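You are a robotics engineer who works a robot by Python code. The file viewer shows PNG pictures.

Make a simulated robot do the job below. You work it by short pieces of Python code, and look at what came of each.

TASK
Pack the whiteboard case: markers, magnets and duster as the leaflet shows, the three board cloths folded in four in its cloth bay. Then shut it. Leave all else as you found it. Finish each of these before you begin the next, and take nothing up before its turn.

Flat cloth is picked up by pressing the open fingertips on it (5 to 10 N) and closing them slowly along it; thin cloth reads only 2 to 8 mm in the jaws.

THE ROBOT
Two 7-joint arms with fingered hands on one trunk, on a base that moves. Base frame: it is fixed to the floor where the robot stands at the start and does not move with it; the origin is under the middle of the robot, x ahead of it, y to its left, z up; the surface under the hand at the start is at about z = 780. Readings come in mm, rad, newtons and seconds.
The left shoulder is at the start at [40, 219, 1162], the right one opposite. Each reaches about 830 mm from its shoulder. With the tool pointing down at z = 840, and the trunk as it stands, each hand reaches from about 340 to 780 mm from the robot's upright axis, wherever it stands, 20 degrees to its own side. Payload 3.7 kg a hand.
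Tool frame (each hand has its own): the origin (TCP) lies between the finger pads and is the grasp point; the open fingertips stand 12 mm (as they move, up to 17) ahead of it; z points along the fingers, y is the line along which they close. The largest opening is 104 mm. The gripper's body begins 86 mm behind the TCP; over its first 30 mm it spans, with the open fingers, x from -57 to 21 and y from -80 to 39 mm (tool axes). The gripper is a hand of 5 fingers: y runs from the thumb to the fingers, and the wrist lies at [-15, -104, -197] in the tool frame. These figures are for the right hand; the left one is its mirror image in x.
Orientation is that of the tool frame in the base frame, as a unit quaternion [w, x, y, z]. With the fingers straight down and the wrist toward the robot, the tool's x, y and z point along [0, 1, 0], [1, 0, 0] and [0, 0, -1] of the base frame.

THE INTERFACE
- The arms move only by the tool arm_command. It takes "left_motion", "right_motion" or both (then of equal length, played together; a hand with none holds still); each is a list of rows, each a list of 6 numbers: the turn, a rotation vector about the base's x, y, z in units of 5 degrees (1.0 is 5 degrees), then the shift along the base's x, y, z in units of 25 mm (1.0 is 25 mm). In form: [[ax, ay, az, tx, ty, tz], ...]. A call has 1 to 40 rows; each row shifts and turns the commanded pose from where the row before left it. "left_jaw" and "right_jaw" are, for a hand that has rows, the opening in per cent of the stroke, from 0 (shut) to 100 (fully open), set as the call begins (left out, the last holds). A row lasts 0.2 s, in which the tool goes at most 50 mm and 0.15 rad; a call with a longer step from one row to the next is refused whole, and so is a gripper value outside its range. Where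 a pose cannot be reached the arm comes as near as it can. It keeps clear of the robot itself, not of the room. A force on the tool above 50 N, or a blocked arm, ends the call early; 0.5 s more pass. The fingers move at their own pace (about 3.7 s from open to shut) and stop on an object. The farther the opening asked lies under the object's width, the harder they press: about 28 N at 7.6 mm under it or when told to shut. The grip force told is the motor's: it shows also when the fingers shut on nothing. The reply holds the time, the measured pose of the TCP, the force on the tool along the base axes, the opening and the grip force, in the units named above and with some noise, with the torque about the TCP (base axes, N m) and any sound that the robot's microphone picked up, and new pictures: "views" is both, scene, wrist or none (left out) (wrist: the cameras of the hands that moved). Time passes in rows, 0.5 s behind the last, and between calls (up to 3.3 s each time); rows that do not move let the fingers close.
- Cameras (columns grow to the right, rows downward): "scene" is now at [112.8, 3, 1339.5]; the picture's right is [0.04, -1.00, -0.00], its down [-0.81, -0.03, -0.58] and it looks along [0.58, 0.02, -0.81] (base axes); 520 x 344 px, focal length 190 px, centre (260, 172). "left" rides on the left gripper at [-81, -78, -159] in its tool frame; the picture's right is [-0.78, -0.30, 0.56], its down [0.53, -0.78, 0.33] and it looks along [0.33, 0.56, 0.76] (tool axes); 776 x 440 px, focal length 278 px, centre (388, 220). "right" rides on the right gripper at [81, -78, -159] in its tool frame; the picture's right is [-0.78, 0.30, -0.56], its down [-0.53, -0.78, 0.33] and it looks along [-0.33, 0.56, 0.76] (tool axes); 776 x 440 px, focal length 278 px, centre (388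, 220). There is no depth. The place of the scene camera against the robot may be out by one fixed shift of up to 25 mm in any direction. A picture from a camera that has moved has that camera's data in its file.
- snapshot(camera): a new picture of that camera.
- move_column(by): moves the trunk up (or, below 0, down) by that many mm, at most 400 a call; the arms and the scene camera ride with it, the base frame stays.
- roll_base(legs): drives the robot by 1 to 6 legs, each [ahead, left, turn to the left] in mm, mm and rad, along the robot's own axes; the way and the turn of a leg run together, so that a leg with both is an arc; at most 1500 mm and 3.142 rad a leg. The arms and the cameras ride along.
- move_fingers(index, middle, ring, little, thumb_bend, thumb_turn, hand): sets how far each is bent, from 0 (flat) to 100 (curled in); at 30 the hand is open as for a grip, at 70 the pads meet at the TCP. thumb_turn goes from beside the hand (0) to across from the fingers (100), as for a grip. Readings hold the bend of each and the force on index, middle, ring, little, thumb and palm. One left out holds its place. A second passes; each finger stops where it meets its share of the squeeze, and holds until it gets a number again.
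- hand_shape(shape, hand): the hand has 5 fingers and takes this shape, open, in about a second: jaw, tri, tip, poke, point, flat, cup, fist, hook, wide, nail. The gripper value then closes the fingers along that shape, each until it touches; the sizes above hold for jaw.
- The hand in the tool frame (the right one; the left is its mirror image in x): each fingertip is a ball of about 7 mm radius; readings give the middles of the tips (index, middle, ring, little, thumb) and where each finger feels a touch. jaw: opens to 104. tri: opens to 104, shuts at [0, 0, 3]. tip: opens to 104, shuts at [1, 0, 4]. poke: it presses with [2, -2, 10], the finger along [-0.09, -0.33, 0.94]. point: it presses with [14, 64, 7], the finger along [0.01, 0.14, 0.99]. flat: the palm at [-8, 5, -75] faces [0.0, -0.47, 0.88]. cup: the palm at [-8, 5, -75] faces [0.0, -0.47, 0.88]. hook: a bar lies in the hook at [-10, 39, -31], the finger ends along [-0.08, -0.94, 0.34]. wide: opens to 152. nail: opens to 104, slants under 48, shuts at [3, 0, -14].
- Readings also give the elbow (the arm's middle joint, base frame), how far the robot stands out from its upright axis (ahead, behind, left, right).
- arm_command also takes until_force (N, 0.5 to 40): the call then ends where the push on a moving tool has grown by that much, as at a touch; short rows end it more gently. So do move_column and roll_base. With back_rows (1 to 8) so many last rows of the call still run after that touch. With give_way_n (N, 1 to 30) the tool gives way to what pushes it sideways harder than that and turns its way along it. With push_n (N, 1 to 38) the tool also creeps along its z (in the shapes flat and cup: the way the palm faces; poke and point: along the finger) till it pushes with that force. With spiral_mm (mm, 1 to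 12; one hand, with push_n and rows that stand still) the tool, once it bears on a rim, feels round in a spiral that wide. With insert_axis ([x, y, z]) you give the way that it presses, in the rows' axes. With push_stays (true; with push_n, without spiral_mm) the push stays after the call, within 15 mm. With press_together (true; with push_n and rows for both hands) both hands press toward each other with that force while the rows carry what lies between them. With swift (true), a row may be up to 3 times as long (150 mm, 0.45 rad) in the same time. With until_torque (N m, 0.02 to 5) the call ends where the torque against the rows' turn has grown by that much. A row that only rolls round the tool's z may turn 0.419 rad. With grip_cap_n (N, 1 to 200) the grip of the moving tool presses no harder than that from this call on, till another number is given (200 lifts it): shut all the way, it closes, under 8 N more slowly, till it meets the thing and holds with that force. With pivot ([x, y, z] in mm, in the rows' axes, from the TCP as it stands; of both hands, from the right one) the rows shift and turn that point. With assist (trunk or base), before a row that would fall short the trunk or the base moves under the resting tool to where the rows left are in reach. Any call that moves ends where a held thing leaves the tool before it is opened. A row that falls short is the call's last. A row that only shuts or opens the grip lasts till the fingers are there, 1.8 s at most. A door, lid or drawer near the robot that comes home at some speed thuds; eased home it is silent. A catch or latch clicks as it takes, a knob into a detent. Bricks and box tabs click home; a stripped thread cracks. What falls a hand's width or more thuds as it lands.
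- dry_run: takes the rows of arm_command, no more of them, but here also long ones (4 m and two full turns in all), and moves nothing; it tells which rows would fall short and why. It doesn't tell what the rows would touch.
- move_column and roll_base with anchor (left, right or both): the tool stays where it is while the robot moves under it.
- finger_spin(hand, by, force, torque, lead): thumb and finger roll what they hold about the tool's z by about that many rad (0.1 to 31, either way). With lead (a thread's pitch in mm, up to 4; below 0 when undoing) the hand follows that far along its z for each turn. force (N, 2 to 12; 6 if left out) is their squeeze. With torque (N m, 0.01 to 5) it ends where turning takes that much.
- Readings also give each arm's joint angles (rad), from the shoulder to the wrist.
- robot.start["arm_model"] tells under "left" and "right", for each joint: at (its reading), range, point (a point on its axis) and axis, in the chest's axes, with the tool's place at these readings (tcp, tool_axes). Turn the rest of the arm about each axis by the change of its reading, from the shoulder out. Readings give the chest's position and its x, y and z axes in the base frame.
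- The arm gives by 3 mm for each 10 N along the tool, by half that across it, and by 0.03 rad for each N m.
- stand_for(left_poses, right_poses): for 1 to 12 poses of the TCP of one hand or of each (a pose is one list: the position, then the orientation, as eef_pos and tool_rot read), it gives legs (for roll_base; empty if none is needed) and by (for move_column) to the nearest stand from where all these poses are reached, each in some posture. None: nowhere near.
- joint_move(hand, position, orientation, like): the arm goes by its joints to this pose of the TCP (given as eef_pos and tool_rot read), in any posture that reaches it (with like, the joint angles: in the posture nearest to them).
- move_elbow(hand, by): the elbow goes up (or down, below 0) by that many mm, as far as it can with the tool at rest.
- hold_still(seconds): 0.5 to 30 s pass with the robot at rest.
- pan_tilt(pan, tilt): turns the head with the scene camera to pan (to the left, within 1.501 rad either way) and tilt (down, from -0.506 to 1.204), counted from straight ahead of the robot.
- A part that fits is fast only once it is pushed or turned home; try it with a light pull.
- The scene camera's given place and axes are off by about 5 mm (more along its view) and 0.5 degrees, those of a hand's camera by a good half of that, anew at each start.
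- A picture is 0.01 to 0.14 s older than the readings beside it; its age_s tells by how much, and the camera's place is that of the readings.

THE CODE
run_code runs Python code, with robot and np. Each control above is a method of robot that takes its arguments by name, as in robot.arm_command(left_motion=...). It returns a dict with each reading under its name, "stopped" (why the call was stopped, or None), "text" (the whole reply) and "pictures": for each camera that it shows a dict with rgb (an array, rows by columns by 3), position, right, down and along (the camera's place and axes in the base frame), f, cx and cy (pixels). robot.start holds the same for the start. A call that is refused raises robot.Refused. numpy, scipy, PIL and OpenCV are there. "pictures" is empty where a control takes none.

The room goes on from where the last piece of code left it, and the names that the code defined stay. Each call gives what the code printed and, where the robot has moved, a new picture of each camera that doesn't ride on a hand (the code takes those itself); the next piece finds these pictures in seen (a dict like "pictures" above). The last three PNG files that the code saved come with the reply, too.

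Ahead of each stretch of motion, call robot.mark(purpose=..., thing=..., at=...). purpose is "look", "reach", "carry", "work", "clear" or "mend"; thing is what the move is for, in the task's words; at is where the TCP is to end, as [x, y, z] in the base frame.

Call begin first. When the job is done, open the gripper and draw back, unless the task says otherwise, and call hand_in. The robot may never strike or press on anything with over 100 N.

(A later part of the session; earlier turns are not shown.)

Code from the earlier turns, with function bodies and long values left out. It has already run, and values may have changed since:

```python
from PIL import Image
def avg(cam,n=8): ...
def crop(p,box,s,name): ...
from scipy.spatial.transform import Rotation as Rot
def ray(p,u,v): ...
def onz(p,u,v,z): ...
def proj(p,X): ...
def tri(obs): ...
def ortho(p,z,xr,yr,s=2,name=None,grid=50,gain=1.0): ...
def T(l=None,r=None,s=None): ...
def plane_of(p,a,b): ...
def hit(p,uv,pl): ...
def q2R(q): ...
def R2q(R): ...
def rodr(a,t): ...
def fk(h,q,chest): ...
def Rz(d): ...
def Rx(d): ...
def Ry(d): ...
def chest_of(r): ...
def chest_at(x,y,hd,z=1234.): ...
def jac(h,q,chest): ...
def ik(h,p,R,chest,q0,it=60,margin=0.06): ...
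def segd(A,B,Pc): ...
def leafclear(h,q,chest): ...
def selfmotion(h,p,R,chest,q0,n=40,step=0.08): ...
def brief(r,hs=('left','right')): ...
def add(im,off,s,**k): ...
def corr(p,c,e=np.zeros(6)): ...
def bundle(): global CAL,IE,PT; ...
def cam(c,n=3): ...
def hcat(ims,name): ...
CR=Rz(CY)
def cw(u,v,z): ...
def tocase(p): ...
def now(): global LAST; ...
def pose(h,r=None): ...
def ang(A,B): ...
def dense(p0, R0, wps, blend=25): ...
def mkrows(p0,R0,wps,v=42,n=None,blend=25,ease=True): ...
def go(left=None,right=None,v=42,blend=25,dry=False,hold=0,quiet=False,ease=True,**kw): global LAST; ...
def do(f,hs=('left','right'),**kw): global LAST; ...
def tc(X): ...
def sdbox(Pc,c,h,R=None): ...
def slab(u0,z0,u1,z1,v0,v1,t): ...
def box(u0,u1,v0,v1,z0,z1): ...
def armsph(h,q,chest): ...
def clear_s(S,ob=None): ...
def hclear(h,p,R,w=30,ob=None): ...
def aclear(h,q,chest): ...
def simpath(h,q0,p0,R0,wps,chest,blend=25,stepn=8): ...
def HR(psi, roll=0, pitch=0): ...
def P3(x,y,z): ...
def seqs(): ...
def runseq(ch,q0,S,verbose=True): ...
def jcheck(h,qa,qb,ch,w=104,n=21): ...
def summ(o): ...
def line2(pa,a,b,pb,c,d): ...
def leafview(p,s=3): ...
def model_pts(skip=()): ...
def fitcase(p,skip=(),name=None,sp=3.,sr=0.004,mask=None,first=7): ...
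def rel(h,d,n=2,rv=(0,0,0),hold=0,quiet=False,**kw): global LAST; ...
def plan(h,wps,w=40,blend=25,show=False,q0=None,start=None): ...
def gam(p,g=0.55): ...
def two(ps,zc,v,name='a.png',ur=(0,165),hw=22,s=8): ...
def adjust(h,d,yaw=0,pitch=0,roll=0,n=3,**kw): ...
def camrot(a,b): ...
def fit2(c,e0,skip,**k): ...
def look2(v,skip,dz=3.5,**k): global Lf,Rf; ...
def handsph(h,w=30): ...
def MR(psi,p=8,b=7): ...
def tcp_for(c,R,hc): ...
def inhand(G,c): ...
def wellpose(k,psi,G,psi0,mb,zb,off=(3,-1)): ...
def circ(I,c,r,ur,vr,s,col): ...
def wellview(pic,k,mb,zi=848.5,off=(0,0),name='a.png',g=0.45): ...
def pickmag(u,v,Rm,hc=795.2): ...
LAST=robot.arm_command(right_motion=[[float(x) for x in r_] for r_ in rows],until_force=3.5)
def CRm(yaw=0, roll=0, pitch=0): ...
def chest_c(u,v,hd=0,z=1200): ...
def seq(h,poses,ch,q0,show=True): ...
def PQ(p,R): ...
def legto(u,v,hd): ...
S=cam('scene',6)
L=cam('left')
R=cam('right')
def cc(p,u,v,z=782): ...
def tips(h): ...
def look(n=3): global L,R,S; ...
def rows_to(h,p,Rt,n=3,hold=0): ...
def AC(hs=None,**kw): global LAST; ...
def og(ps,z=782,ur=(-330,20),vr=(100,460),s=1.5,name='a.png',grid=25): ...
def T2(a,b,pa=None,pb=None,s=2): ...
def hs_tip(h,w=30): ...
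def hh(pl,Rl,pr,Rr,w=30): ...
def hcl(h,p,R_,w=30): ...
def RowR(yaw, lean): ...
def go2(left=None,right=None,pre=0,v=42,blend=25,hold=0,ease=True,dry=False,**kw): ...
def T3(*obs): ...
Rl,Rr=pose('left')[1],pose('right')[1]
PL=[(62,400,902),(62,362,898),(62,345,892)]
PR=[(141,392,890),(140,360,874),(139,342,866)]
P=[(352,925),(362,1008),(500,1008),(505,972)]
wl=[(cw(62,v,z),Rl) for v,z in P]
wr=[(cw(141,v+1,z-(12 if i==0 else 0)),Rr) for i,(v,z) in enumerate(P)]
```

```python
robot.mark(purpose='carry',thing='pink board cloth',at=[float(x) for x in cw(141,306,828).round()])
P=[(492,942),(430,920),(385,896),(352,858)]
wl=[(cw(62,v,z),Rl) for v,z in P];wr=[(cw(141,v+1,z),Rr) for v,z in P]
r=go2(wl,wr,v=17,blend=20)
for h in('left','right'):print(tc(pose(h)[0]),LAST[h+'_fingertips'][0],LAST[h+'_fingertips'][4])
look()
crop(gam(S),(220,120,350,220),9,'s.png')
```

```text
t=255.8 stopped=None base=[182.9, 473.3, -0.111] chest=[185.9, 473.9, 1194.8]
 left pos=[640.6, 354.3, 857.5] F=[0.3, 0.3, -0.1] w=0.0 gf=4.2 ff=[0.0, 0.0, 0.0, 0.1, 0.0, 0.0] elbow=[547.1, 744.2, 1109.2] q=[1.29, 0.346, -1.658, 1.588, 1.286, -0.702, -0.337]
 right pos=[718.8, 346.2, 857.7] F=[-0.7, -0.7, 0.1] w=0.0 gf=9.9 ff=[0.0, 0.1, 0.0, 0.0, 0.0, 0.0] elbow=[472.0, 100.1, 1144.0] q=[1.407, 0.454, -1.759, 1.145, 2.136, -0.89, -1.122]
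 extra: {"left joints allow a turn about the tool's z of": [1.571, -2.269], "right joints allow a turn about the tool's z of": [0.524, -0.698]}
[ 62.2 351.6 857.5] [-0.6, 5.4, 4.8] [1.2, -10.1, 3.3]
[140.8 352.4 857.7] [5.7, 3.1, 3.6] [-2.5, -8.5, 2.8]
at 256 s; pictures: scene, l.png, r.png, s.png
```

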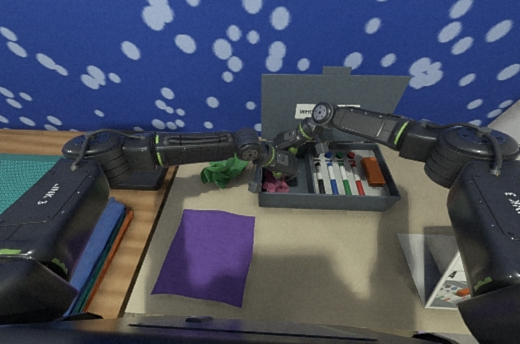

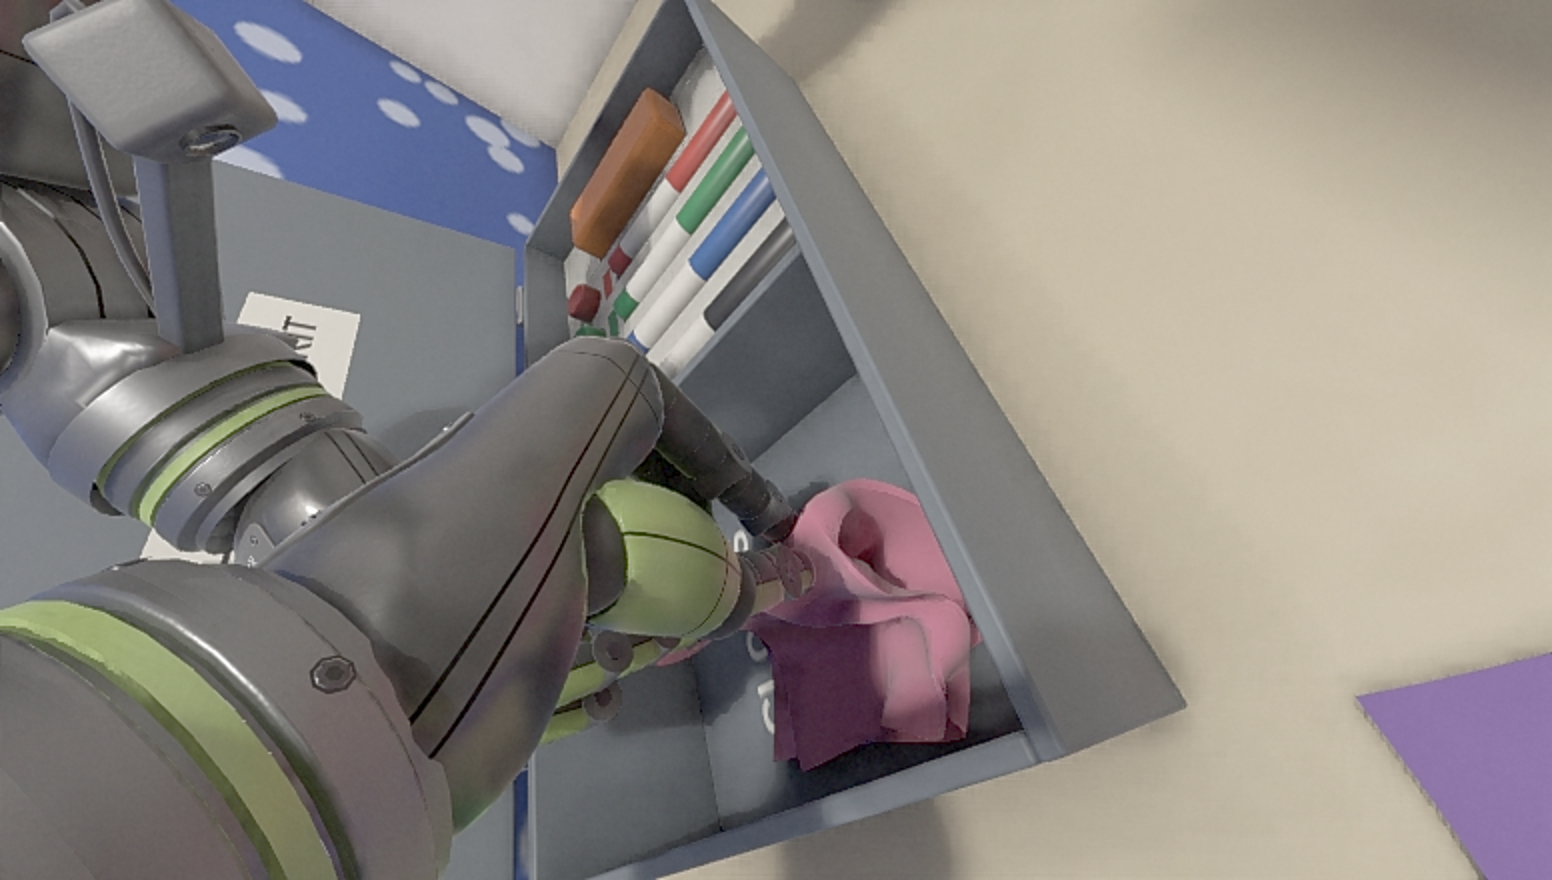

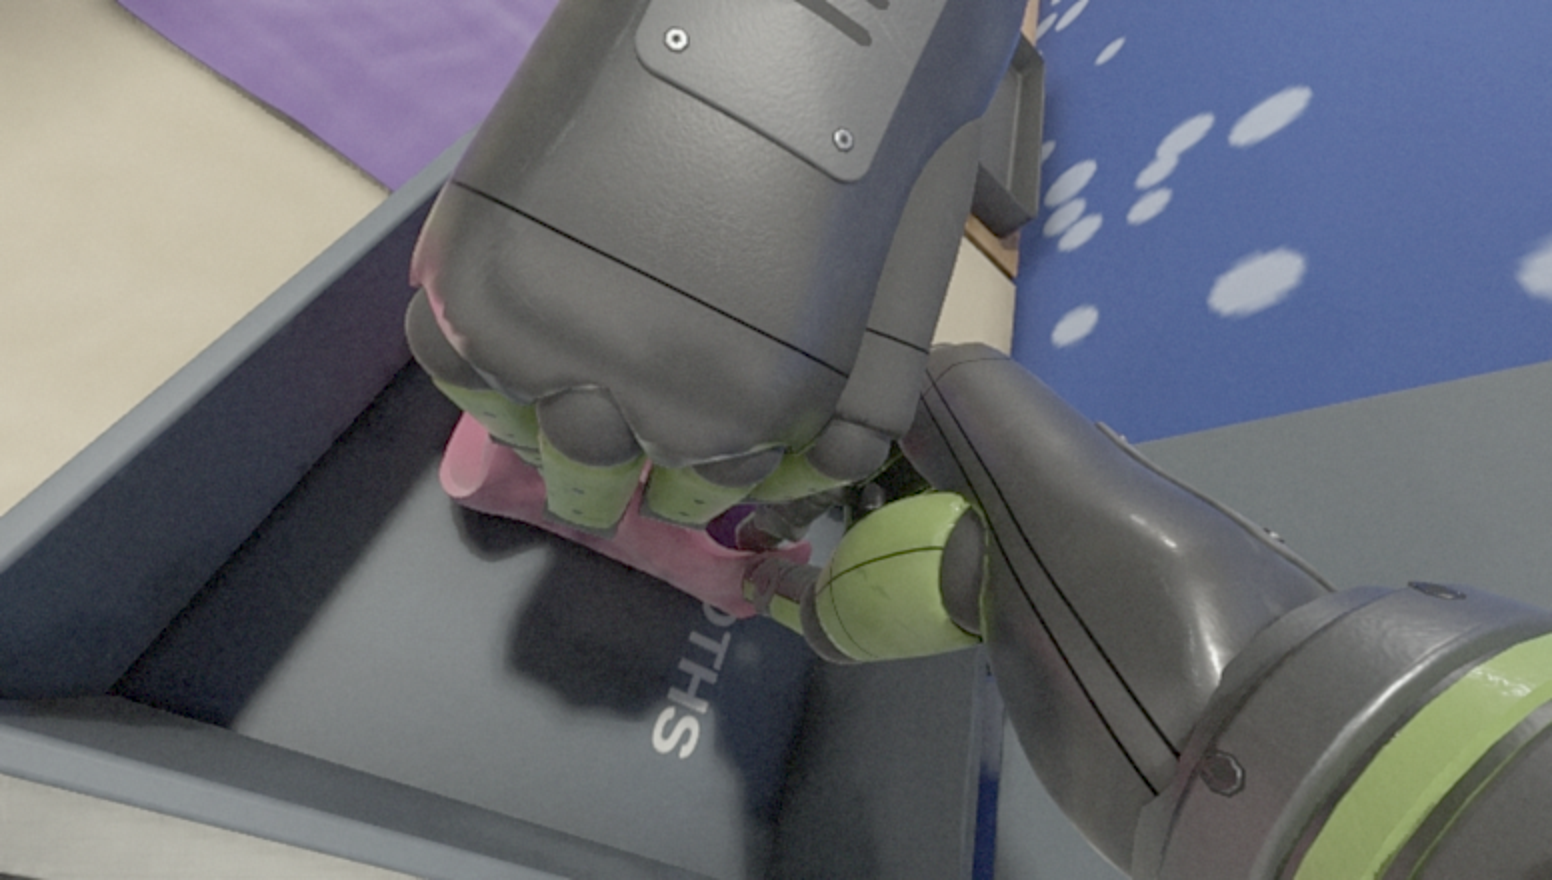

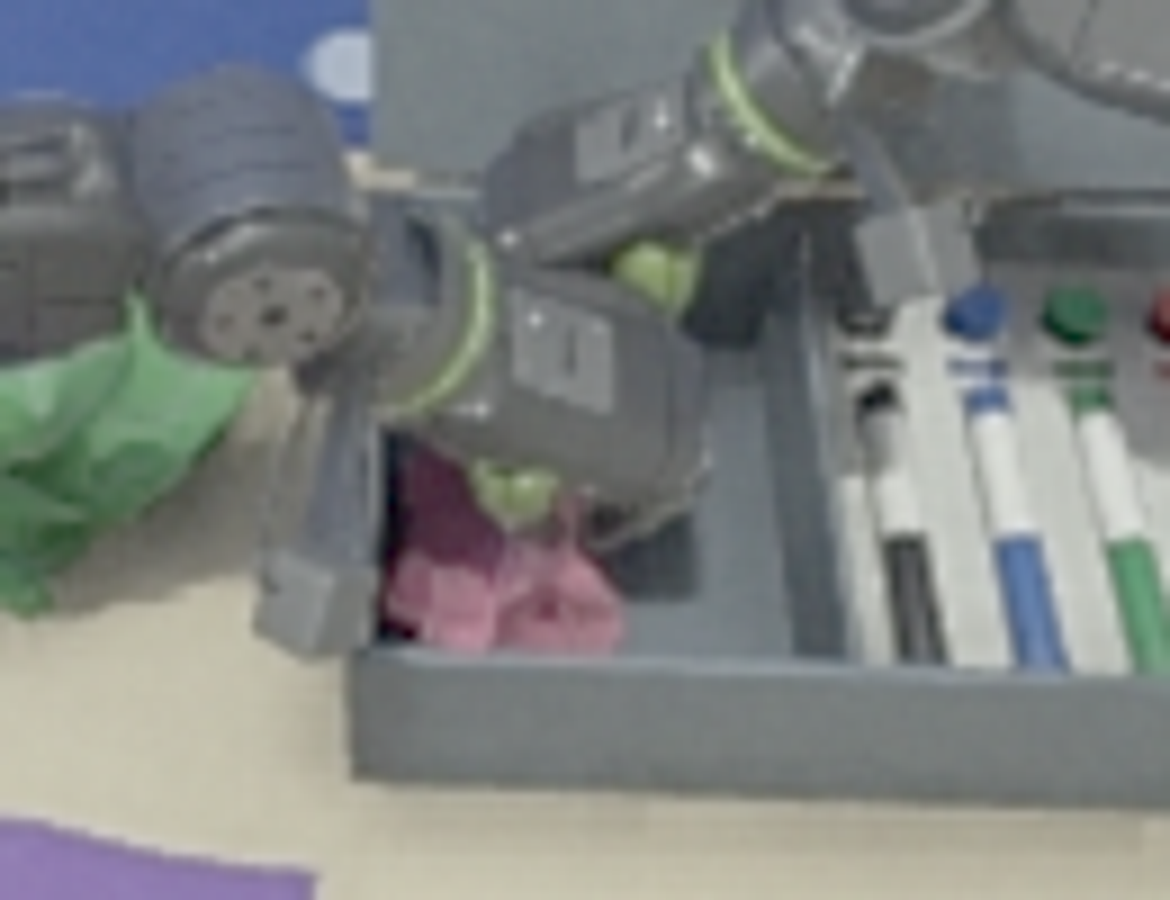

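```python
P=[(325,836),(304,828)]
wl=[(cw(62,v,z),Rl) for v,z in P];wr=[(cw(141,v+2,z+1),Rr) for v,z in P]
print(hcl('left',wl[-1][0]-CR@[-4,6,0],Rl,20),hcl('right',wr[-1][0]-CR@[0,8,0],Rr,20))
r=go2(wl,wr,v=14,blend=10,until_force=5)
for h in('left','right'):print(tc(pose(h)[0]),LAST[h+'_fingertips'][0],LAST[h+'_fingertips'][4])
look()
crop(gam(S),(220,120,350,220),9,'s.png')
```

```text
(9.0, 'div', 14) (0.6, 'div', 11)
t=258.5 stopped=None base=[182.9, 473.3, -0.111] chest=[185.7, 473.2, 1194.5]
 left pos=[634.9, 307.2, 827.8] F=[0.4, 0.7, -0.3] w=0.0 gf=4.3 ff=[0.0, 0.1, 0.1, 0.0, 0.0, 0.0] elbow=[546.9, 694.0, 1093.1] q=[1.248, 0.185, -1.688, 1.424, 1.26, -0.674, -0.319]
 right pos=[713.6, 299.7, 829.4] F=[-0.7, -0.3, 0.4] w=0.0 gf=9.8 ff=[0.0, 0.0, 0.0, 0.0, 0.0, 0.1] elbow=[457.1, 81.9, 1129.0] q=[1.349, 0.522, -1.751, 1.108, 2.169, -0.908, -1.253]
 extra: {"left joints allow a turn about the tool's z of": [1.396, -2.094], "right joints allow a turn about the tool's z of": [0.524, -0.698]}
[ 61.9 304.2 827.8] [-0.6, 5.4, 4.8] [1.2, -10.1, 3.3]
[140.9 305.6 829.4] [5.7, 3.1, 3.6] [-2.5, -8.5, 2.8]
at 258 s; pictures: scene, l.png, r.png, s.png
```

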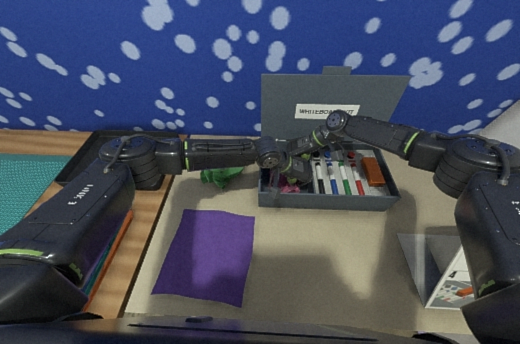

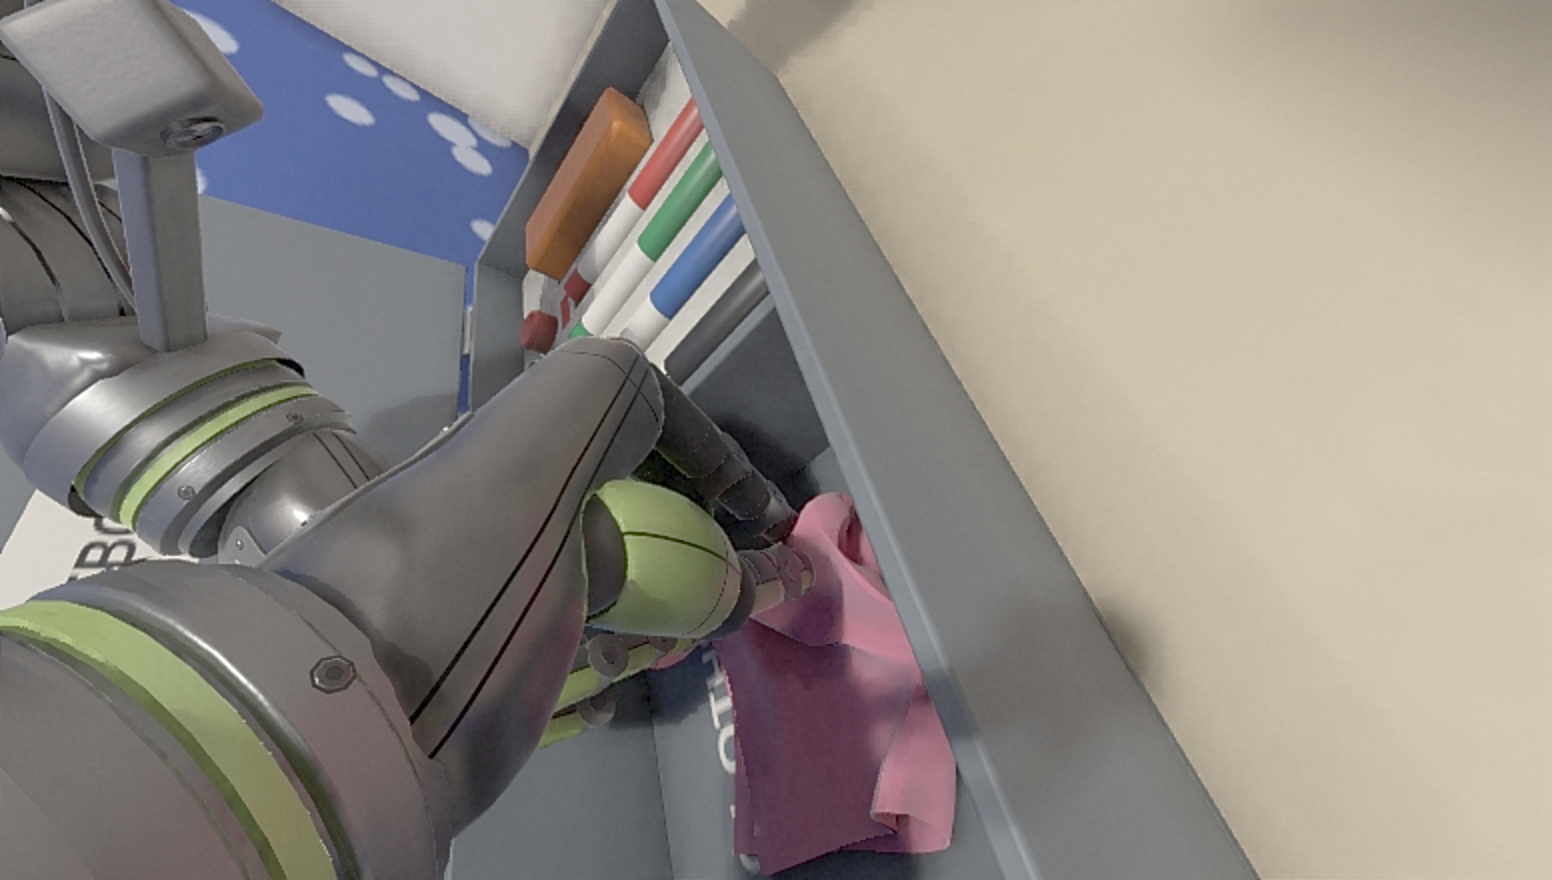

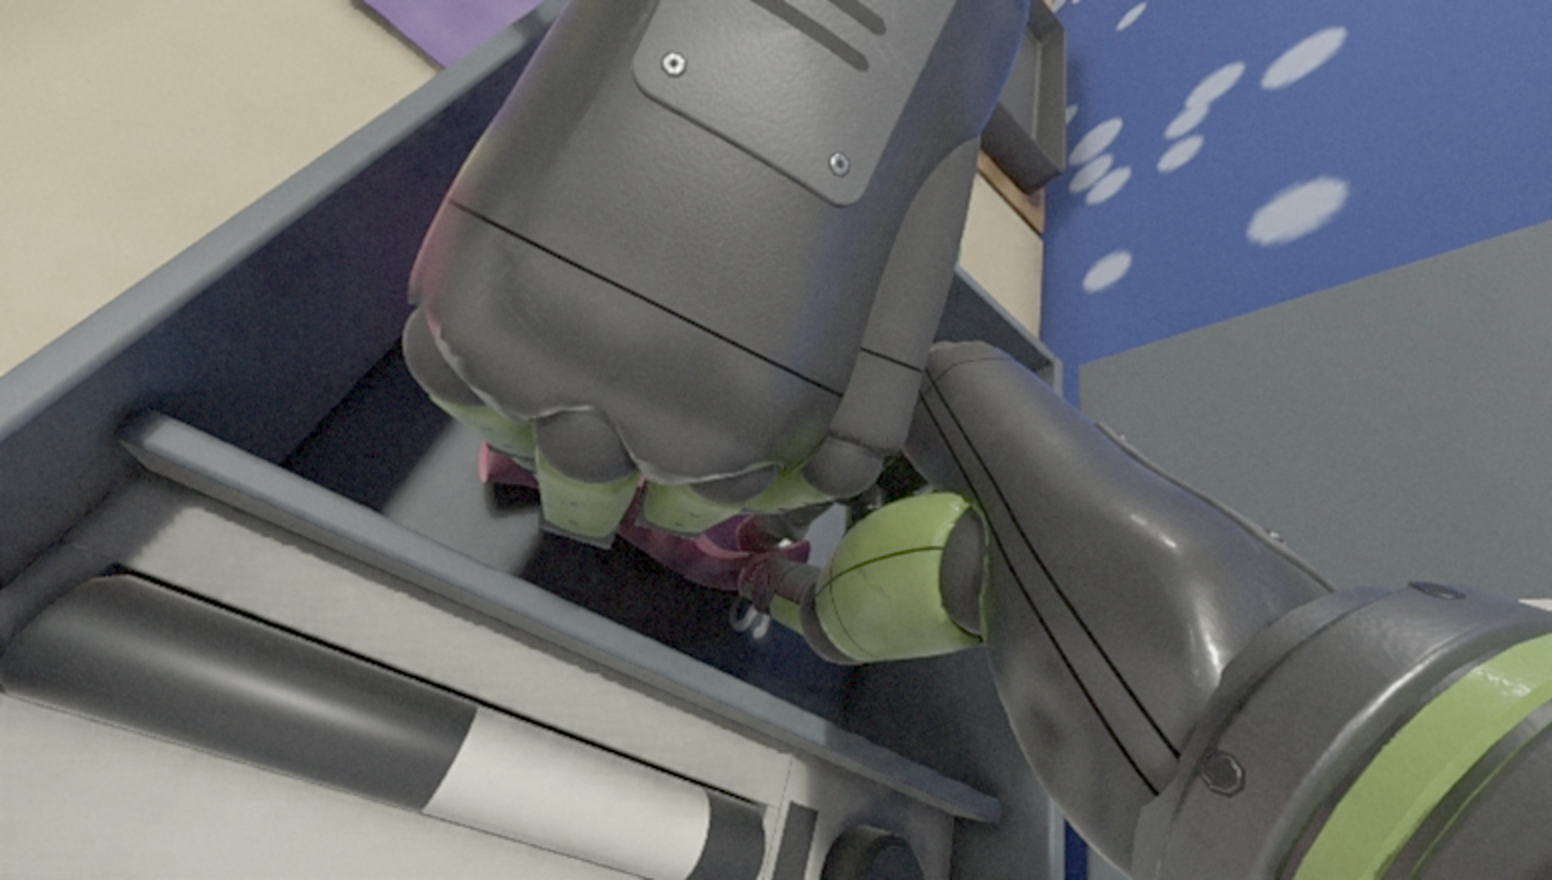

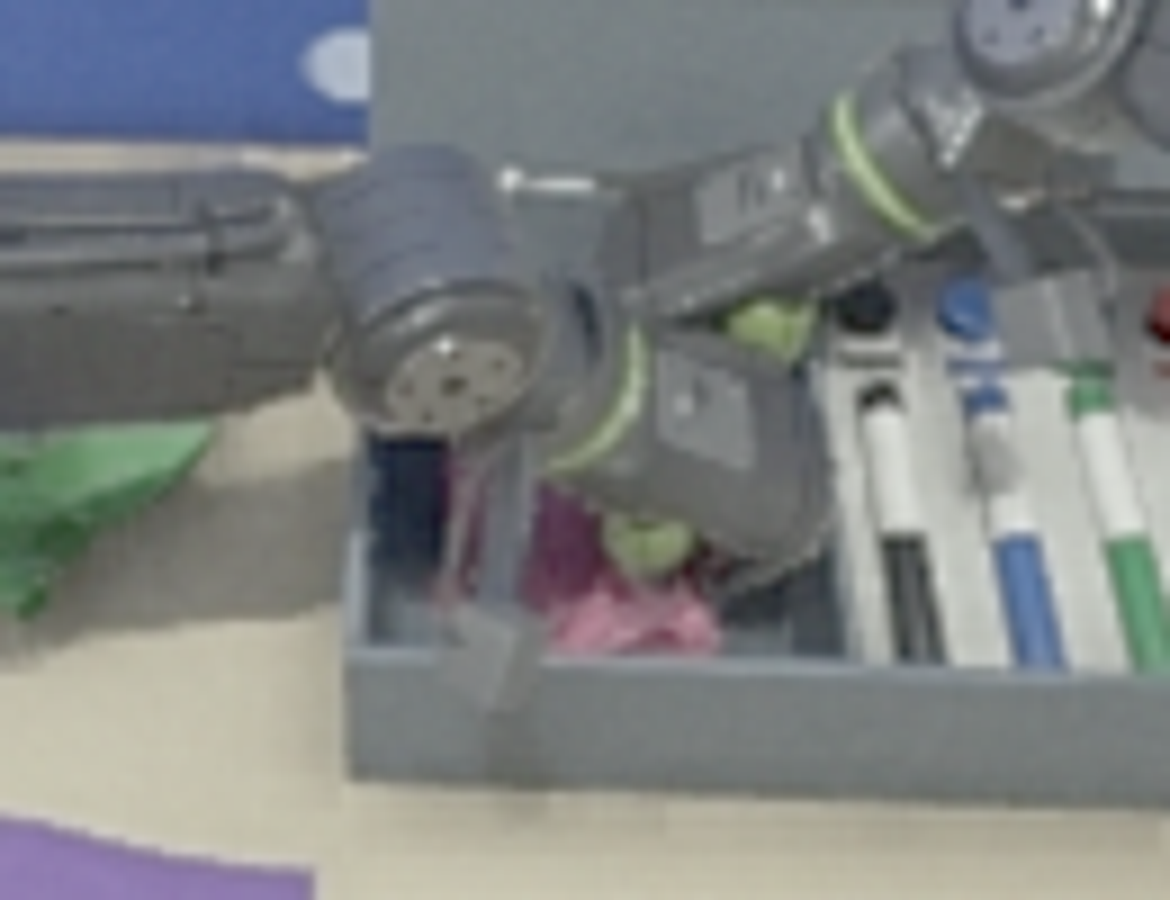

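```python
Rl,Rr=pose('left')[1],pose('right')[1]
wl=[(cw(60,306,836),Rl),(cw(56,318,915),Rl),(cw(20,440,945),RowR(-70,6)),(cw(-28,640,935),CRm(0,-8))]
wr=[(cw(141,308,837),Rr),(cw(141,316,915),Rr),(cw(120,310,950),RowR(72,0)),(cw(-28,420,940),CRm(0,8))]
plan('left',wl);plan('right',wr)
def hhpath(wl,wr,v=42,blend=25,w=30):
    n=max(len(mkrows(*pose(h),x,v=v,blend=blend)) for h,x in(('left',wl),('right',wr)))
    out=[]
    st={h:list(pose(h)) for h in('left','right')};M={h:mkrows(*pose(h),x,n=n,blend=blend) for h,x in(('left',wl),('right',wr))}
    for i in range(n):
        for h in st:
            r_=np.array(M[h][i]);st[h][0]=st[h][0]+r_[3:]*25;st[h][1]=Rot.from_rotvec(np.radians(r_[:3]*5)).as_matrix()@st[h][1]
        out.append(hh(*st['left'],*st['right'],w)[0])
    return out
print(hhpath(wl,wr,v=38,blend=10))
go2(wl,wr,v=38,blend=10,dry=True)
```

```text
left fail 0 arm (103.0, 'front', 19) hand (-0.5, 'div', 15) @0/64 lim 0.07 j4 jump 0.04 min|q6| 0.67 q [1.19, 1.3, -1.46, 2.44, 0.73, -1.14, 1.35] elbow [ 376.  976. 1159.]
right fail 0 arm (40.7, 'leaf', 7) hand (3.3, 'div', 11) @0/61 lim 0.26 j4 jump 0.11 min|q6| 0.49 q [1.66, 0.37, -1.89, 2.25, 0.79, -1.44, 2.08] elbow [ 488.  123. 1215.]
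[17.7, 20.3, 21.4, 22.0, 39.1, 66.0, 80.8, 89.0, 93.8, 99.2, 107.1, 93.0, 78.3, 64.9, 53.3, 44.0, 38.5, 36.7]
18 every row is in reach
left fingertips at the last pose, as now bent (base frame): [[589.0, 648.0, 931.0], [582.0, 667.0, 990.0], [582.0, 685.0, 995.0], [582.0, 697.0, 999.0], [574.0, 653.0, 931.0]]
right fingertips at the last pose, as now bent (base frame): [[563.0, 439.0, 936.0], [555.0, 417.0, 997.0], [550.0, 401.0, 1002.0], [547.0, 388.0, 1004.0], [550.0, 433.0, 936.0]]
at 258 s; pictures: scene
```

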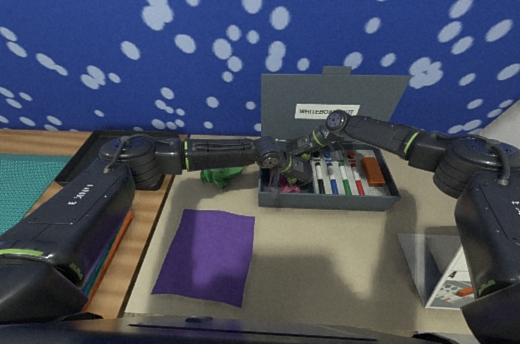

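```python
robot.mark(purpose='clear',thing='pink board cloth',at=[float(x) for x in wr[2][0].round()])
r=go2(wl[:3],wr[:3],pre=3,v=28,blend=10,left_jaw=24,right_jaw=24)
look()
hcat([ortho(tocase(gam(p)),792,(-10,235),(240,440),2.6,grid=25) for p in (L,R,S)],'a.png')
```

```text
t=262.2 stopped=None base=[182.9, 473.3, -0.111] chest=[185.4, 474.2, 1194.5]
 left pos=[608.8, 447.2, 945.8] F=[0.1, 0.4, -0.4] w=26.2 gf=0.0 ff=[0.1, 0.0, 0.1, 0.0, 0.1, 0.0] elbow=[520.1, 844.0, 1154.9] q=[1.414, 0.684, -1.571, 2.021, 1.215, -0.867, 0.161]
 right pos=[693.9, 307.8, 950.2] F=[-0.2, -0.5, -0.1] w=25.9 gf=0.0 ff=[0.0, 0.0, 0.1, 0.0, 0.1, 0.0] elbow=[429.1, 36.0, 1213.0] q=[1.662, 0.702, -1.857, 1.541, 2.009, -0.77, -0.616]
 extra: {"left joints allow a turn about the tool's z of": [3.142, -2.618], "right joints allow a turn about the tool's z of": [0.349, -2.269]}
at 262 s; pictures: scene, l.png, r.png, a.png
```

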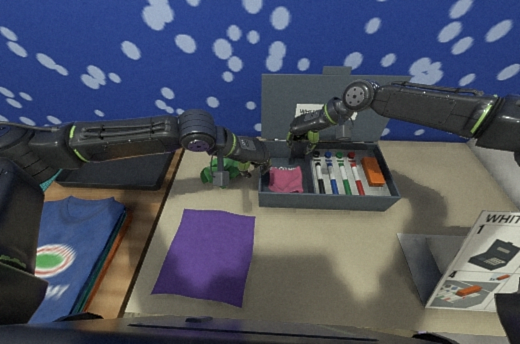

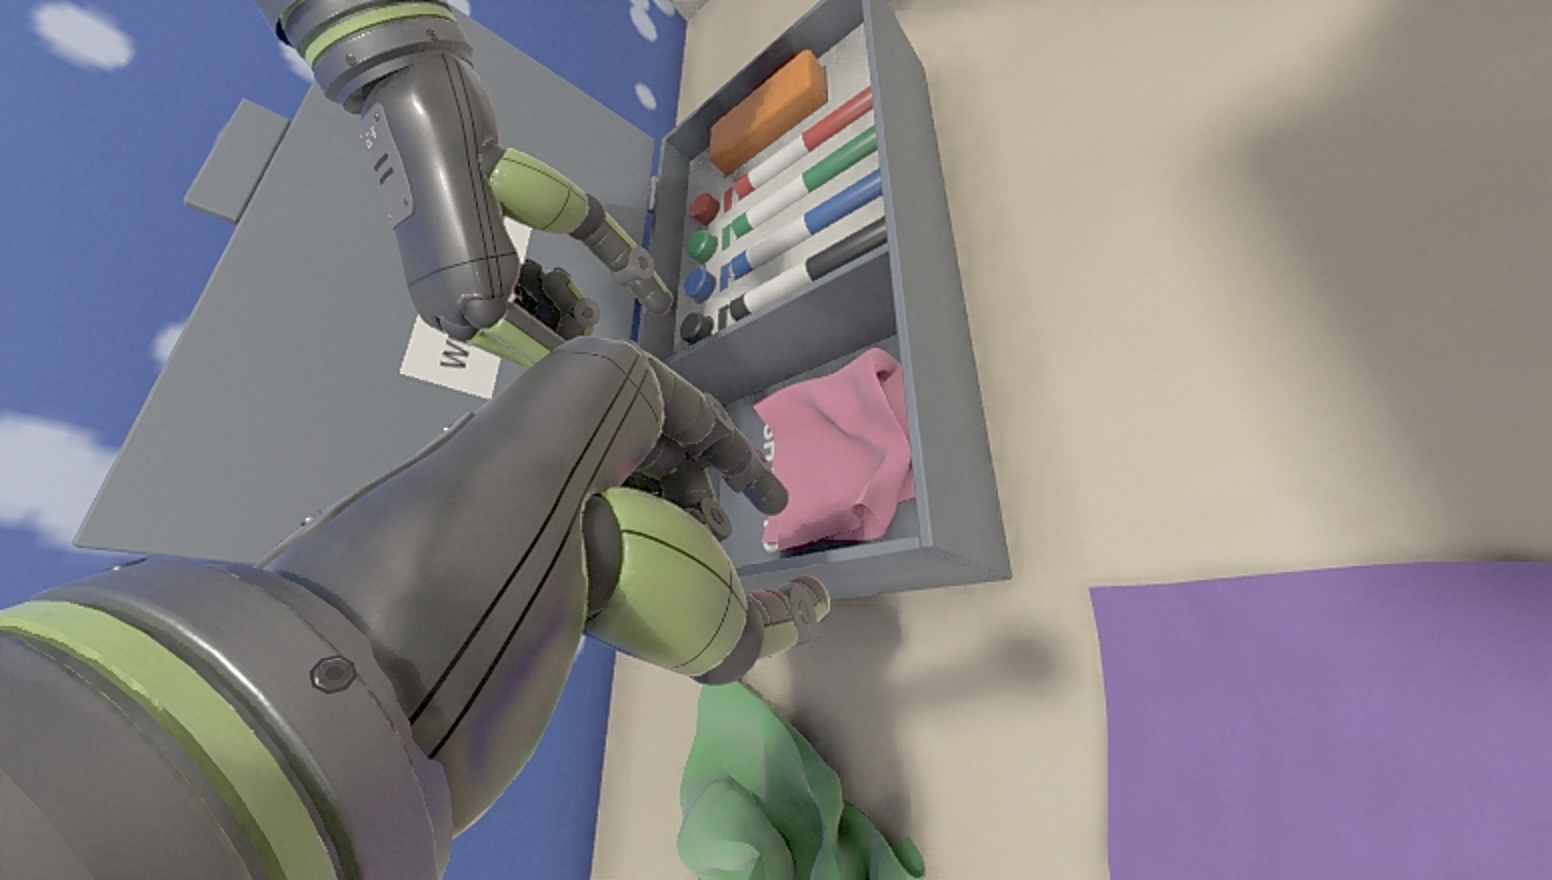

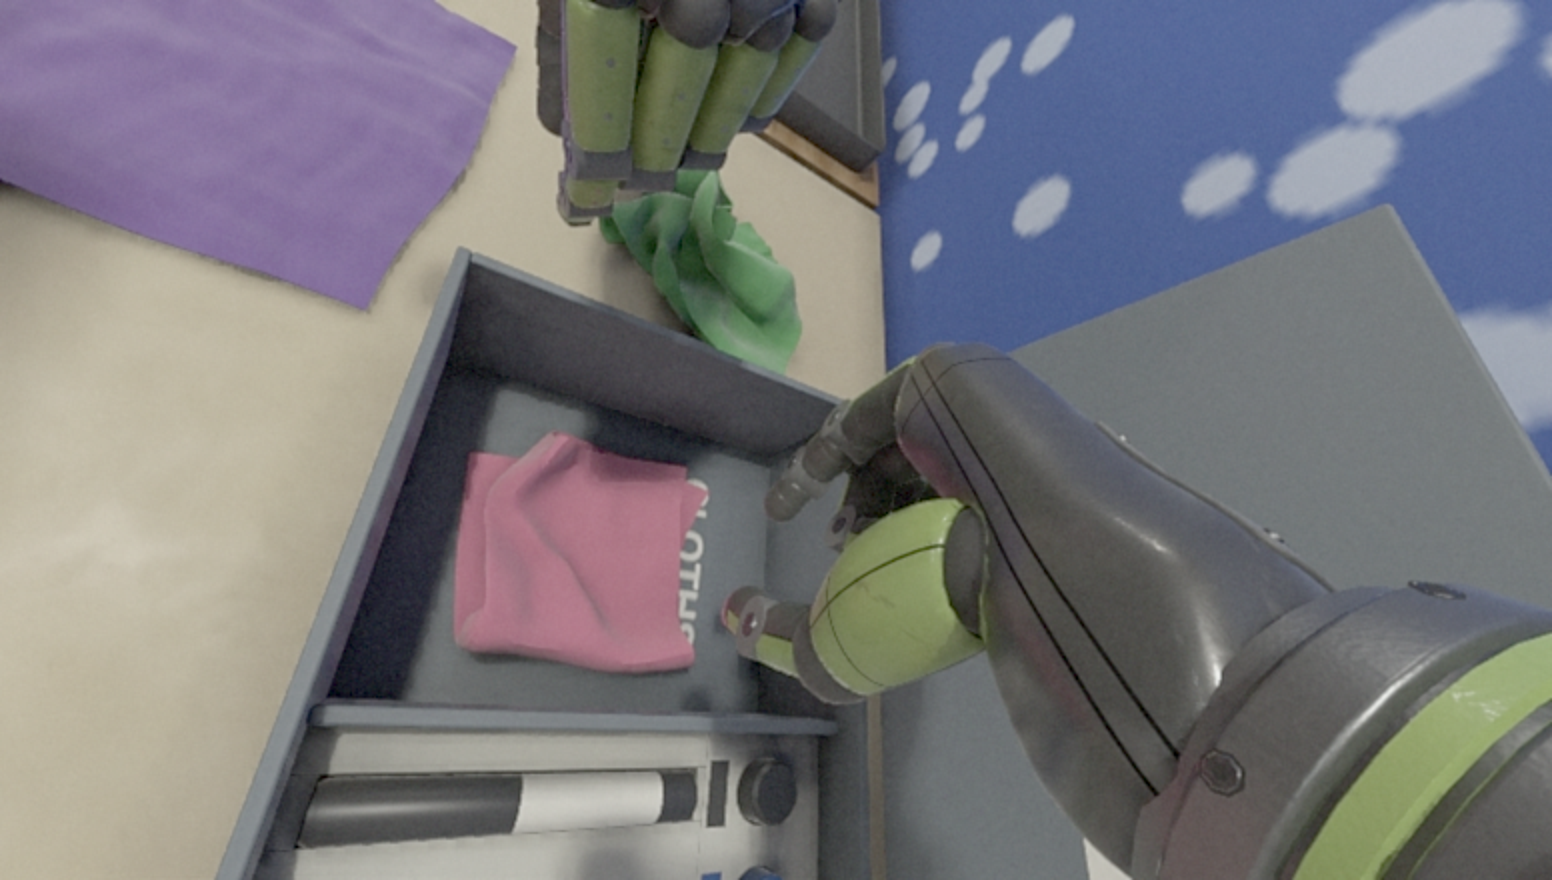

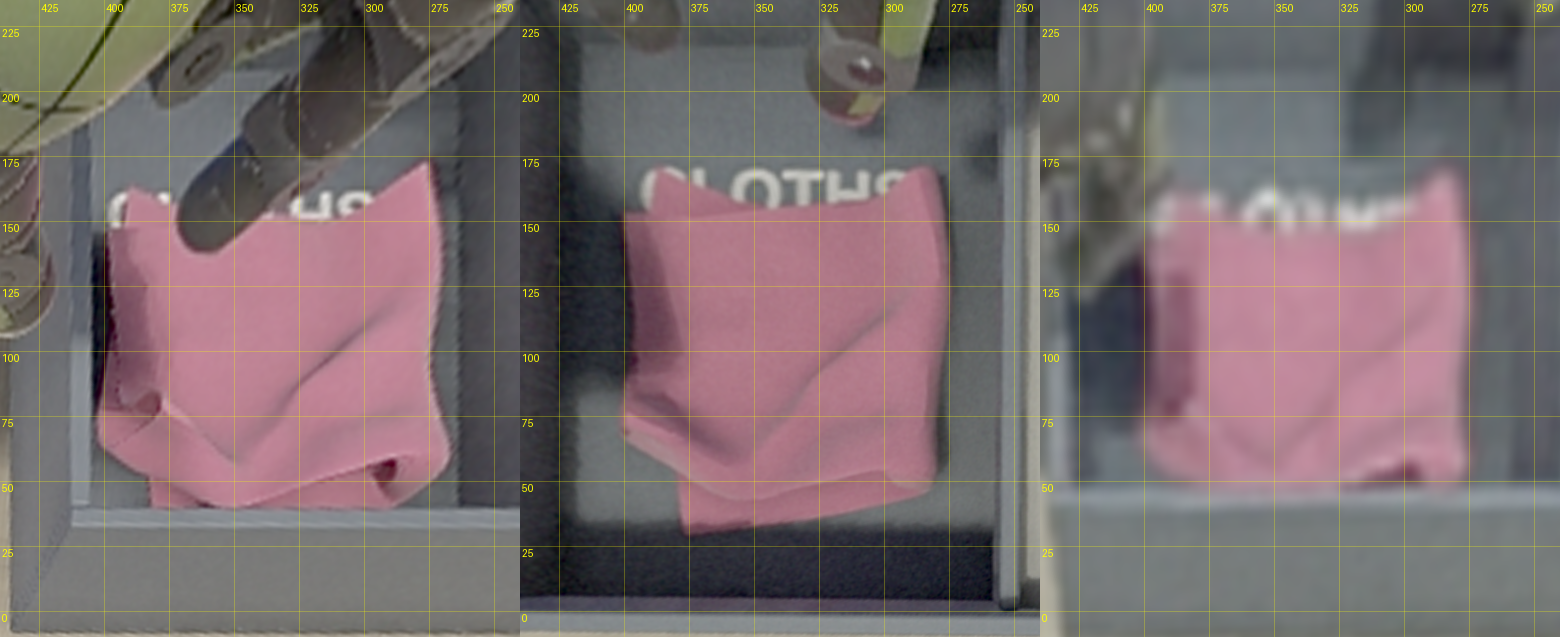

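```python
crop(gam(L),(360,160,480,290),7,'a.png');crop(gam(R),(215,205,365,345),6.5,'b.png')
hcat([Image.open('a.png'),Image.open('b.png')],'a.png')
print(T2((876,541),(556,436)),T2((913,497),(470,454)),T2((875,350),(462,640)))
og([L,R,S],783,ur=(-330,20),vr=(420,760),s=1.5,name='b.png')
```

```text
(array([ 71.7, 401.9, 785.3]), [1.2, 1.2]) (array([ 35. , 379.2, 793.1]), [6.4, 6.4]) (array([ 47. , 283.6, 812. ]), [0.7, 0.7])
at 262 s; pictures: a.png, b.png
```

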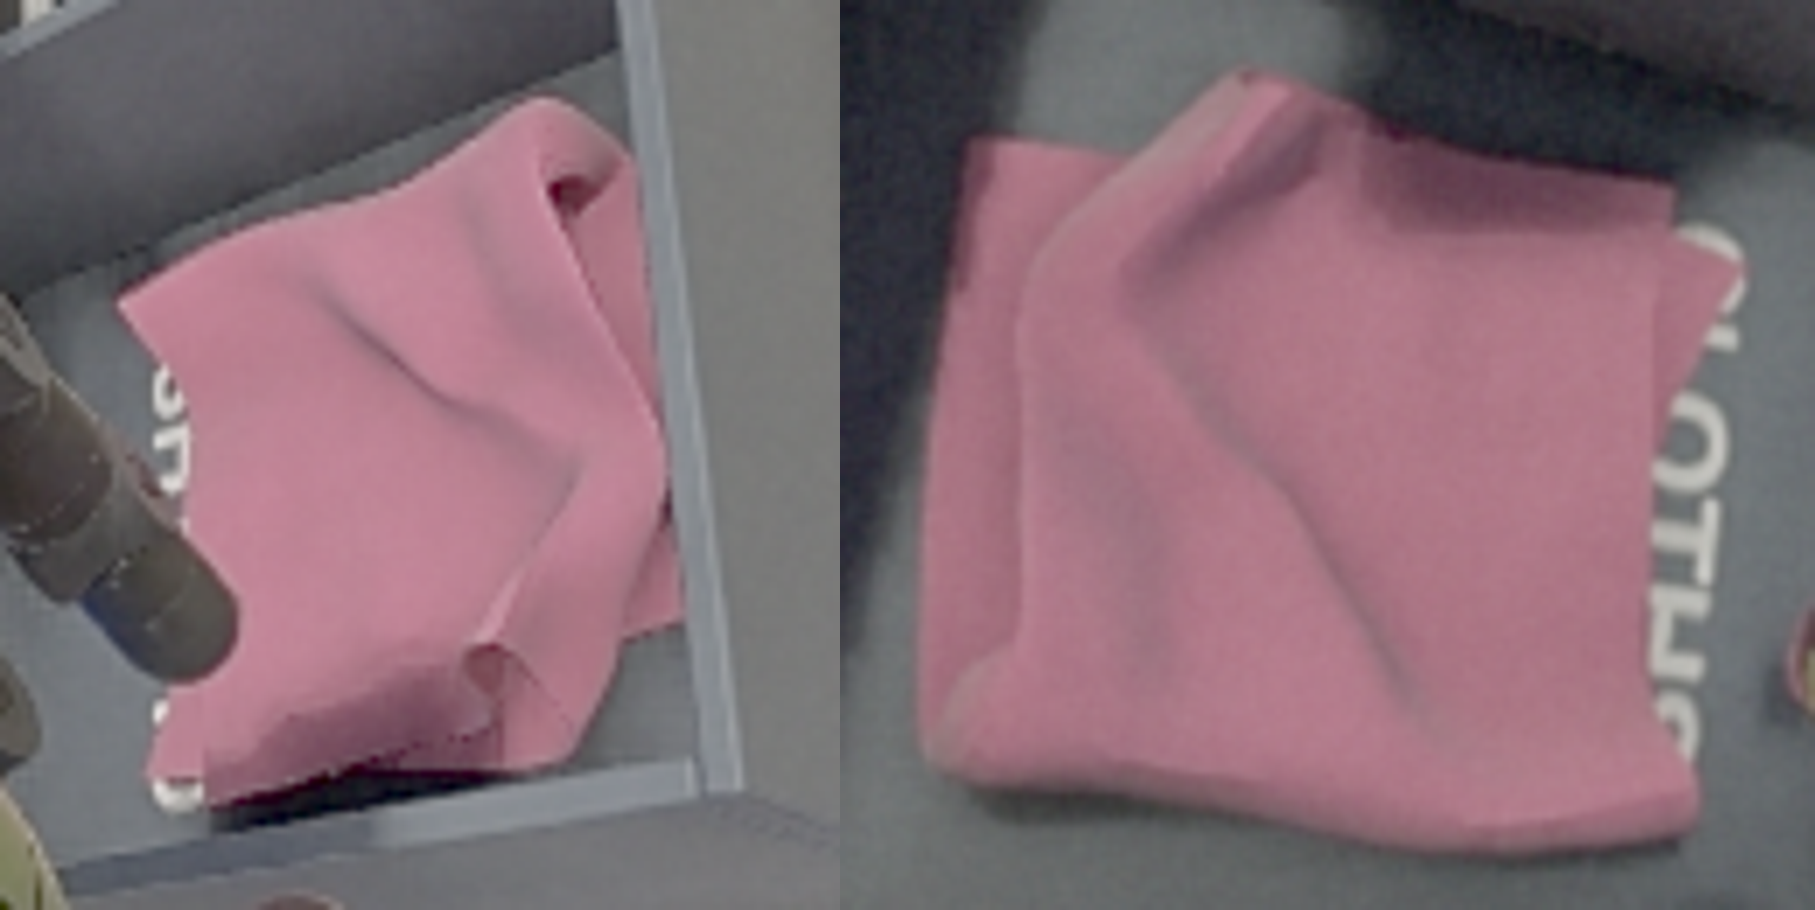

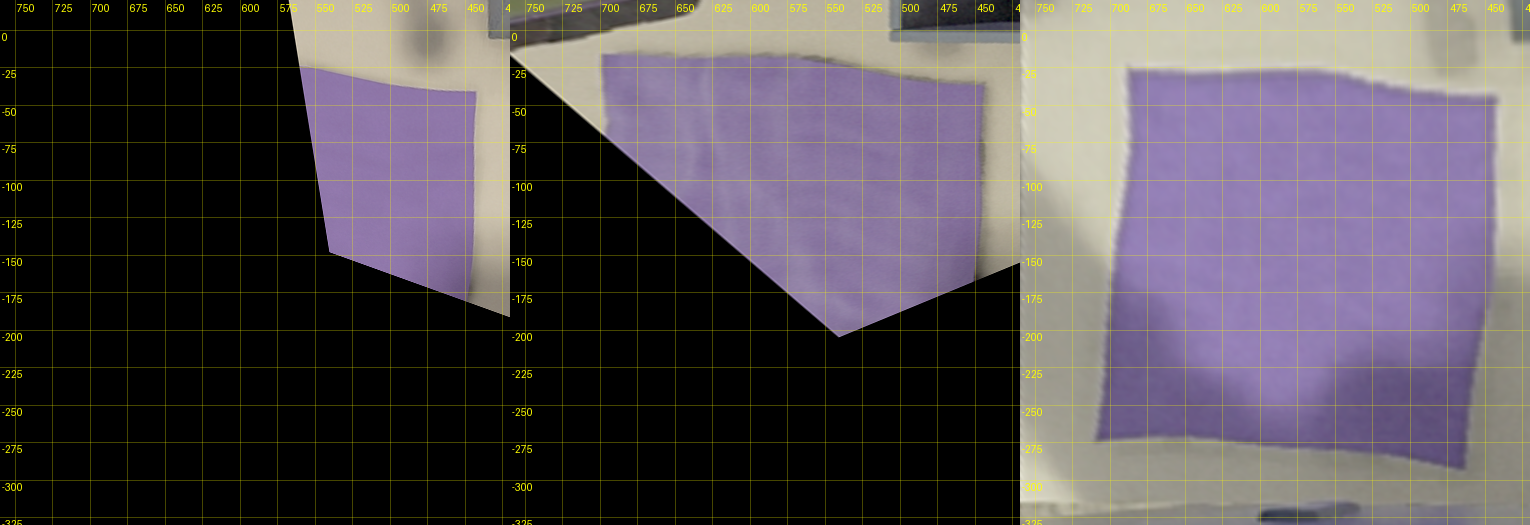

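```python
robot.mark(purpose='reach',thing='purple board cloth',at=[float(x) for x in cw(-163,469,794).round()])
do('roll_base',legs=[legto(-532,465,0)])
print(tc(np.r_[LAST['robot x, y, heading'][:2],0]))
Rl,Rr=CRm(-4,-8,0.5),CRm(-4,8,0.5)
wl=[(cw(-140,670,880),CRm(-15,-8)),(cw(-150,677,814),Rl)];wr=[(cw(-90,385,930),CRm(35,5)),(cw(-155,462,870),CRm(0,8)),(cw(-163,468,814),Rr)]
plan('left',wl);plan('right',wr);print(hhpath(wl,wr,v=40));go2(wl,wr,v=40,dry=True)
```

```text
t=264.1 stopped=None base=[63.1, 535.1, -0.111] chest=[65.0, 535.5, 1194.3]
 left pos=[488.9, 507.6, 945.9] F=[-0.3, 0.6, -0.3] w=26.2 gf=0.1 ff=[0.0, 0.0, 0.0, 0.0, 0.0, 0.0] elbow=[402.1, 903.9, 1154.9] q=[1.414, 0.682, -1.571, 2.019, 1.216, -0.867, 0.157]
 right pos=[573.6, 367.6, 950.2] F=[-0.2, -0.8, 0.1] w=25.5 gf=0.1 ff=[0.0, 0.0, 0.1, 0.0, 0.0, 0.0] elbow=[309.1, 96.0, 1212.0] q=[1.662, 0.702, -1.857, 1.538, 2.011, -0.771, -0.618]
[-532.1  465.9    0. ]
left fail 0 arm (296.6, 'lwall', 17) hand (109.3, 'lwall', 19) @0/41 lim 0.25 j4 jump 0.06 min|q6| 0.86 q [0.87, 1.17, -1.54, 2.22, 0.32, -0.92, 1.43] elbow [ 268. 1020. 1104.]
right fail 0 arm (122.0, 'leaf', 7) hand (56.0, 'front', 19) @8/49 lim 0.32 j4 jump 0.10 min|q6| 0.51 q [1.28, 0.32, -2.0, 2.08, 0.41, -1.47, 2.14] elbow [ 357.  198. 1100.]
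[88.2, 98.7, 105.9, 113.4, 123.7, 135.7, 123.6, 105.9, 89.6, 75.2, 59.7, 40.9, 30.1, 25.7]
14 every row is in reach
left fingertips at the last pose, as now bent (base frame): [[487.0, 697.0, 810.0], [465.0, 716.0, 859.0], [466.0, 734.0, 864.0], [467.0, 746.0, 870.0], [446.0, 705.0, 810.0]]
right fingertips at the last pose, as now bent (base frame): [[450.0, 492.0, 810.0], [423.0, 481.0, 859.0], [417.0, 464.0, 866.0], [414.0, 453.0, 870.0], [410.0, 499.0, 811.0]]
at 264 s; pictures: scene
```

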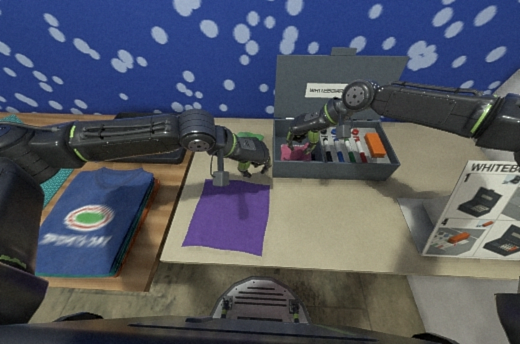

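```python
r=go2(wl,wr,v=40,left_jaw=33,right_jaw=33)
for h in('left','right'):print(tc(pose(h)[0]),tips(h)[[0,4]].round(1).tolist())
look()
og([L,R,S],783,ur=(-330,20),vr=(410,750),s=1.5,name='a.png')
```

```text
t=268.0 stopped=None base=[63.3, 535.0, -0.111] chest=[64.9, 537.0, 1195.1]
 left pos=[467.0, 700.8, 813.7] F=[0.0, 0.5, -0.2] w=32.9 gf=0.1 ff=[0.0, 0.0, 0.0, 0.0, 0.0, 0.1] elbow=[266.1, 1019.1, 1104.1] q=[0.857, 1.171, -1.522, 2.225, 0.314, -0.92, 1.426]
 right pos=[430.3, 494.7, 813.8] F=[-0.4, -0.3, 0.1] w=33.2 gf=0.0 ff=[0.1, 0.0, 0.0, 0.0, 0.1, 0.0] elbow=[358.1, 196.9, 1102.0] q=[1.286, 0.326, -2.002, 2.084, 0.405, -1.47, 2.143]
 extra: {"left joints allow a turn about the tool's z of": [0.524, -1.92], "right joints allow a turn about the tool's z of": [1.222, -5.236]}
[-149.5  676.2  813.7] [[-125.6, 674.7, 809.8], [-174.6, 677.8, 810.7]]
[-162.6  467.3  813.8] [[-137.5, 465.9, 809.3], [-187.9, 469.4, 811.2]]
at 268 s; pictures: scene, l.png, r.png, a.png
```

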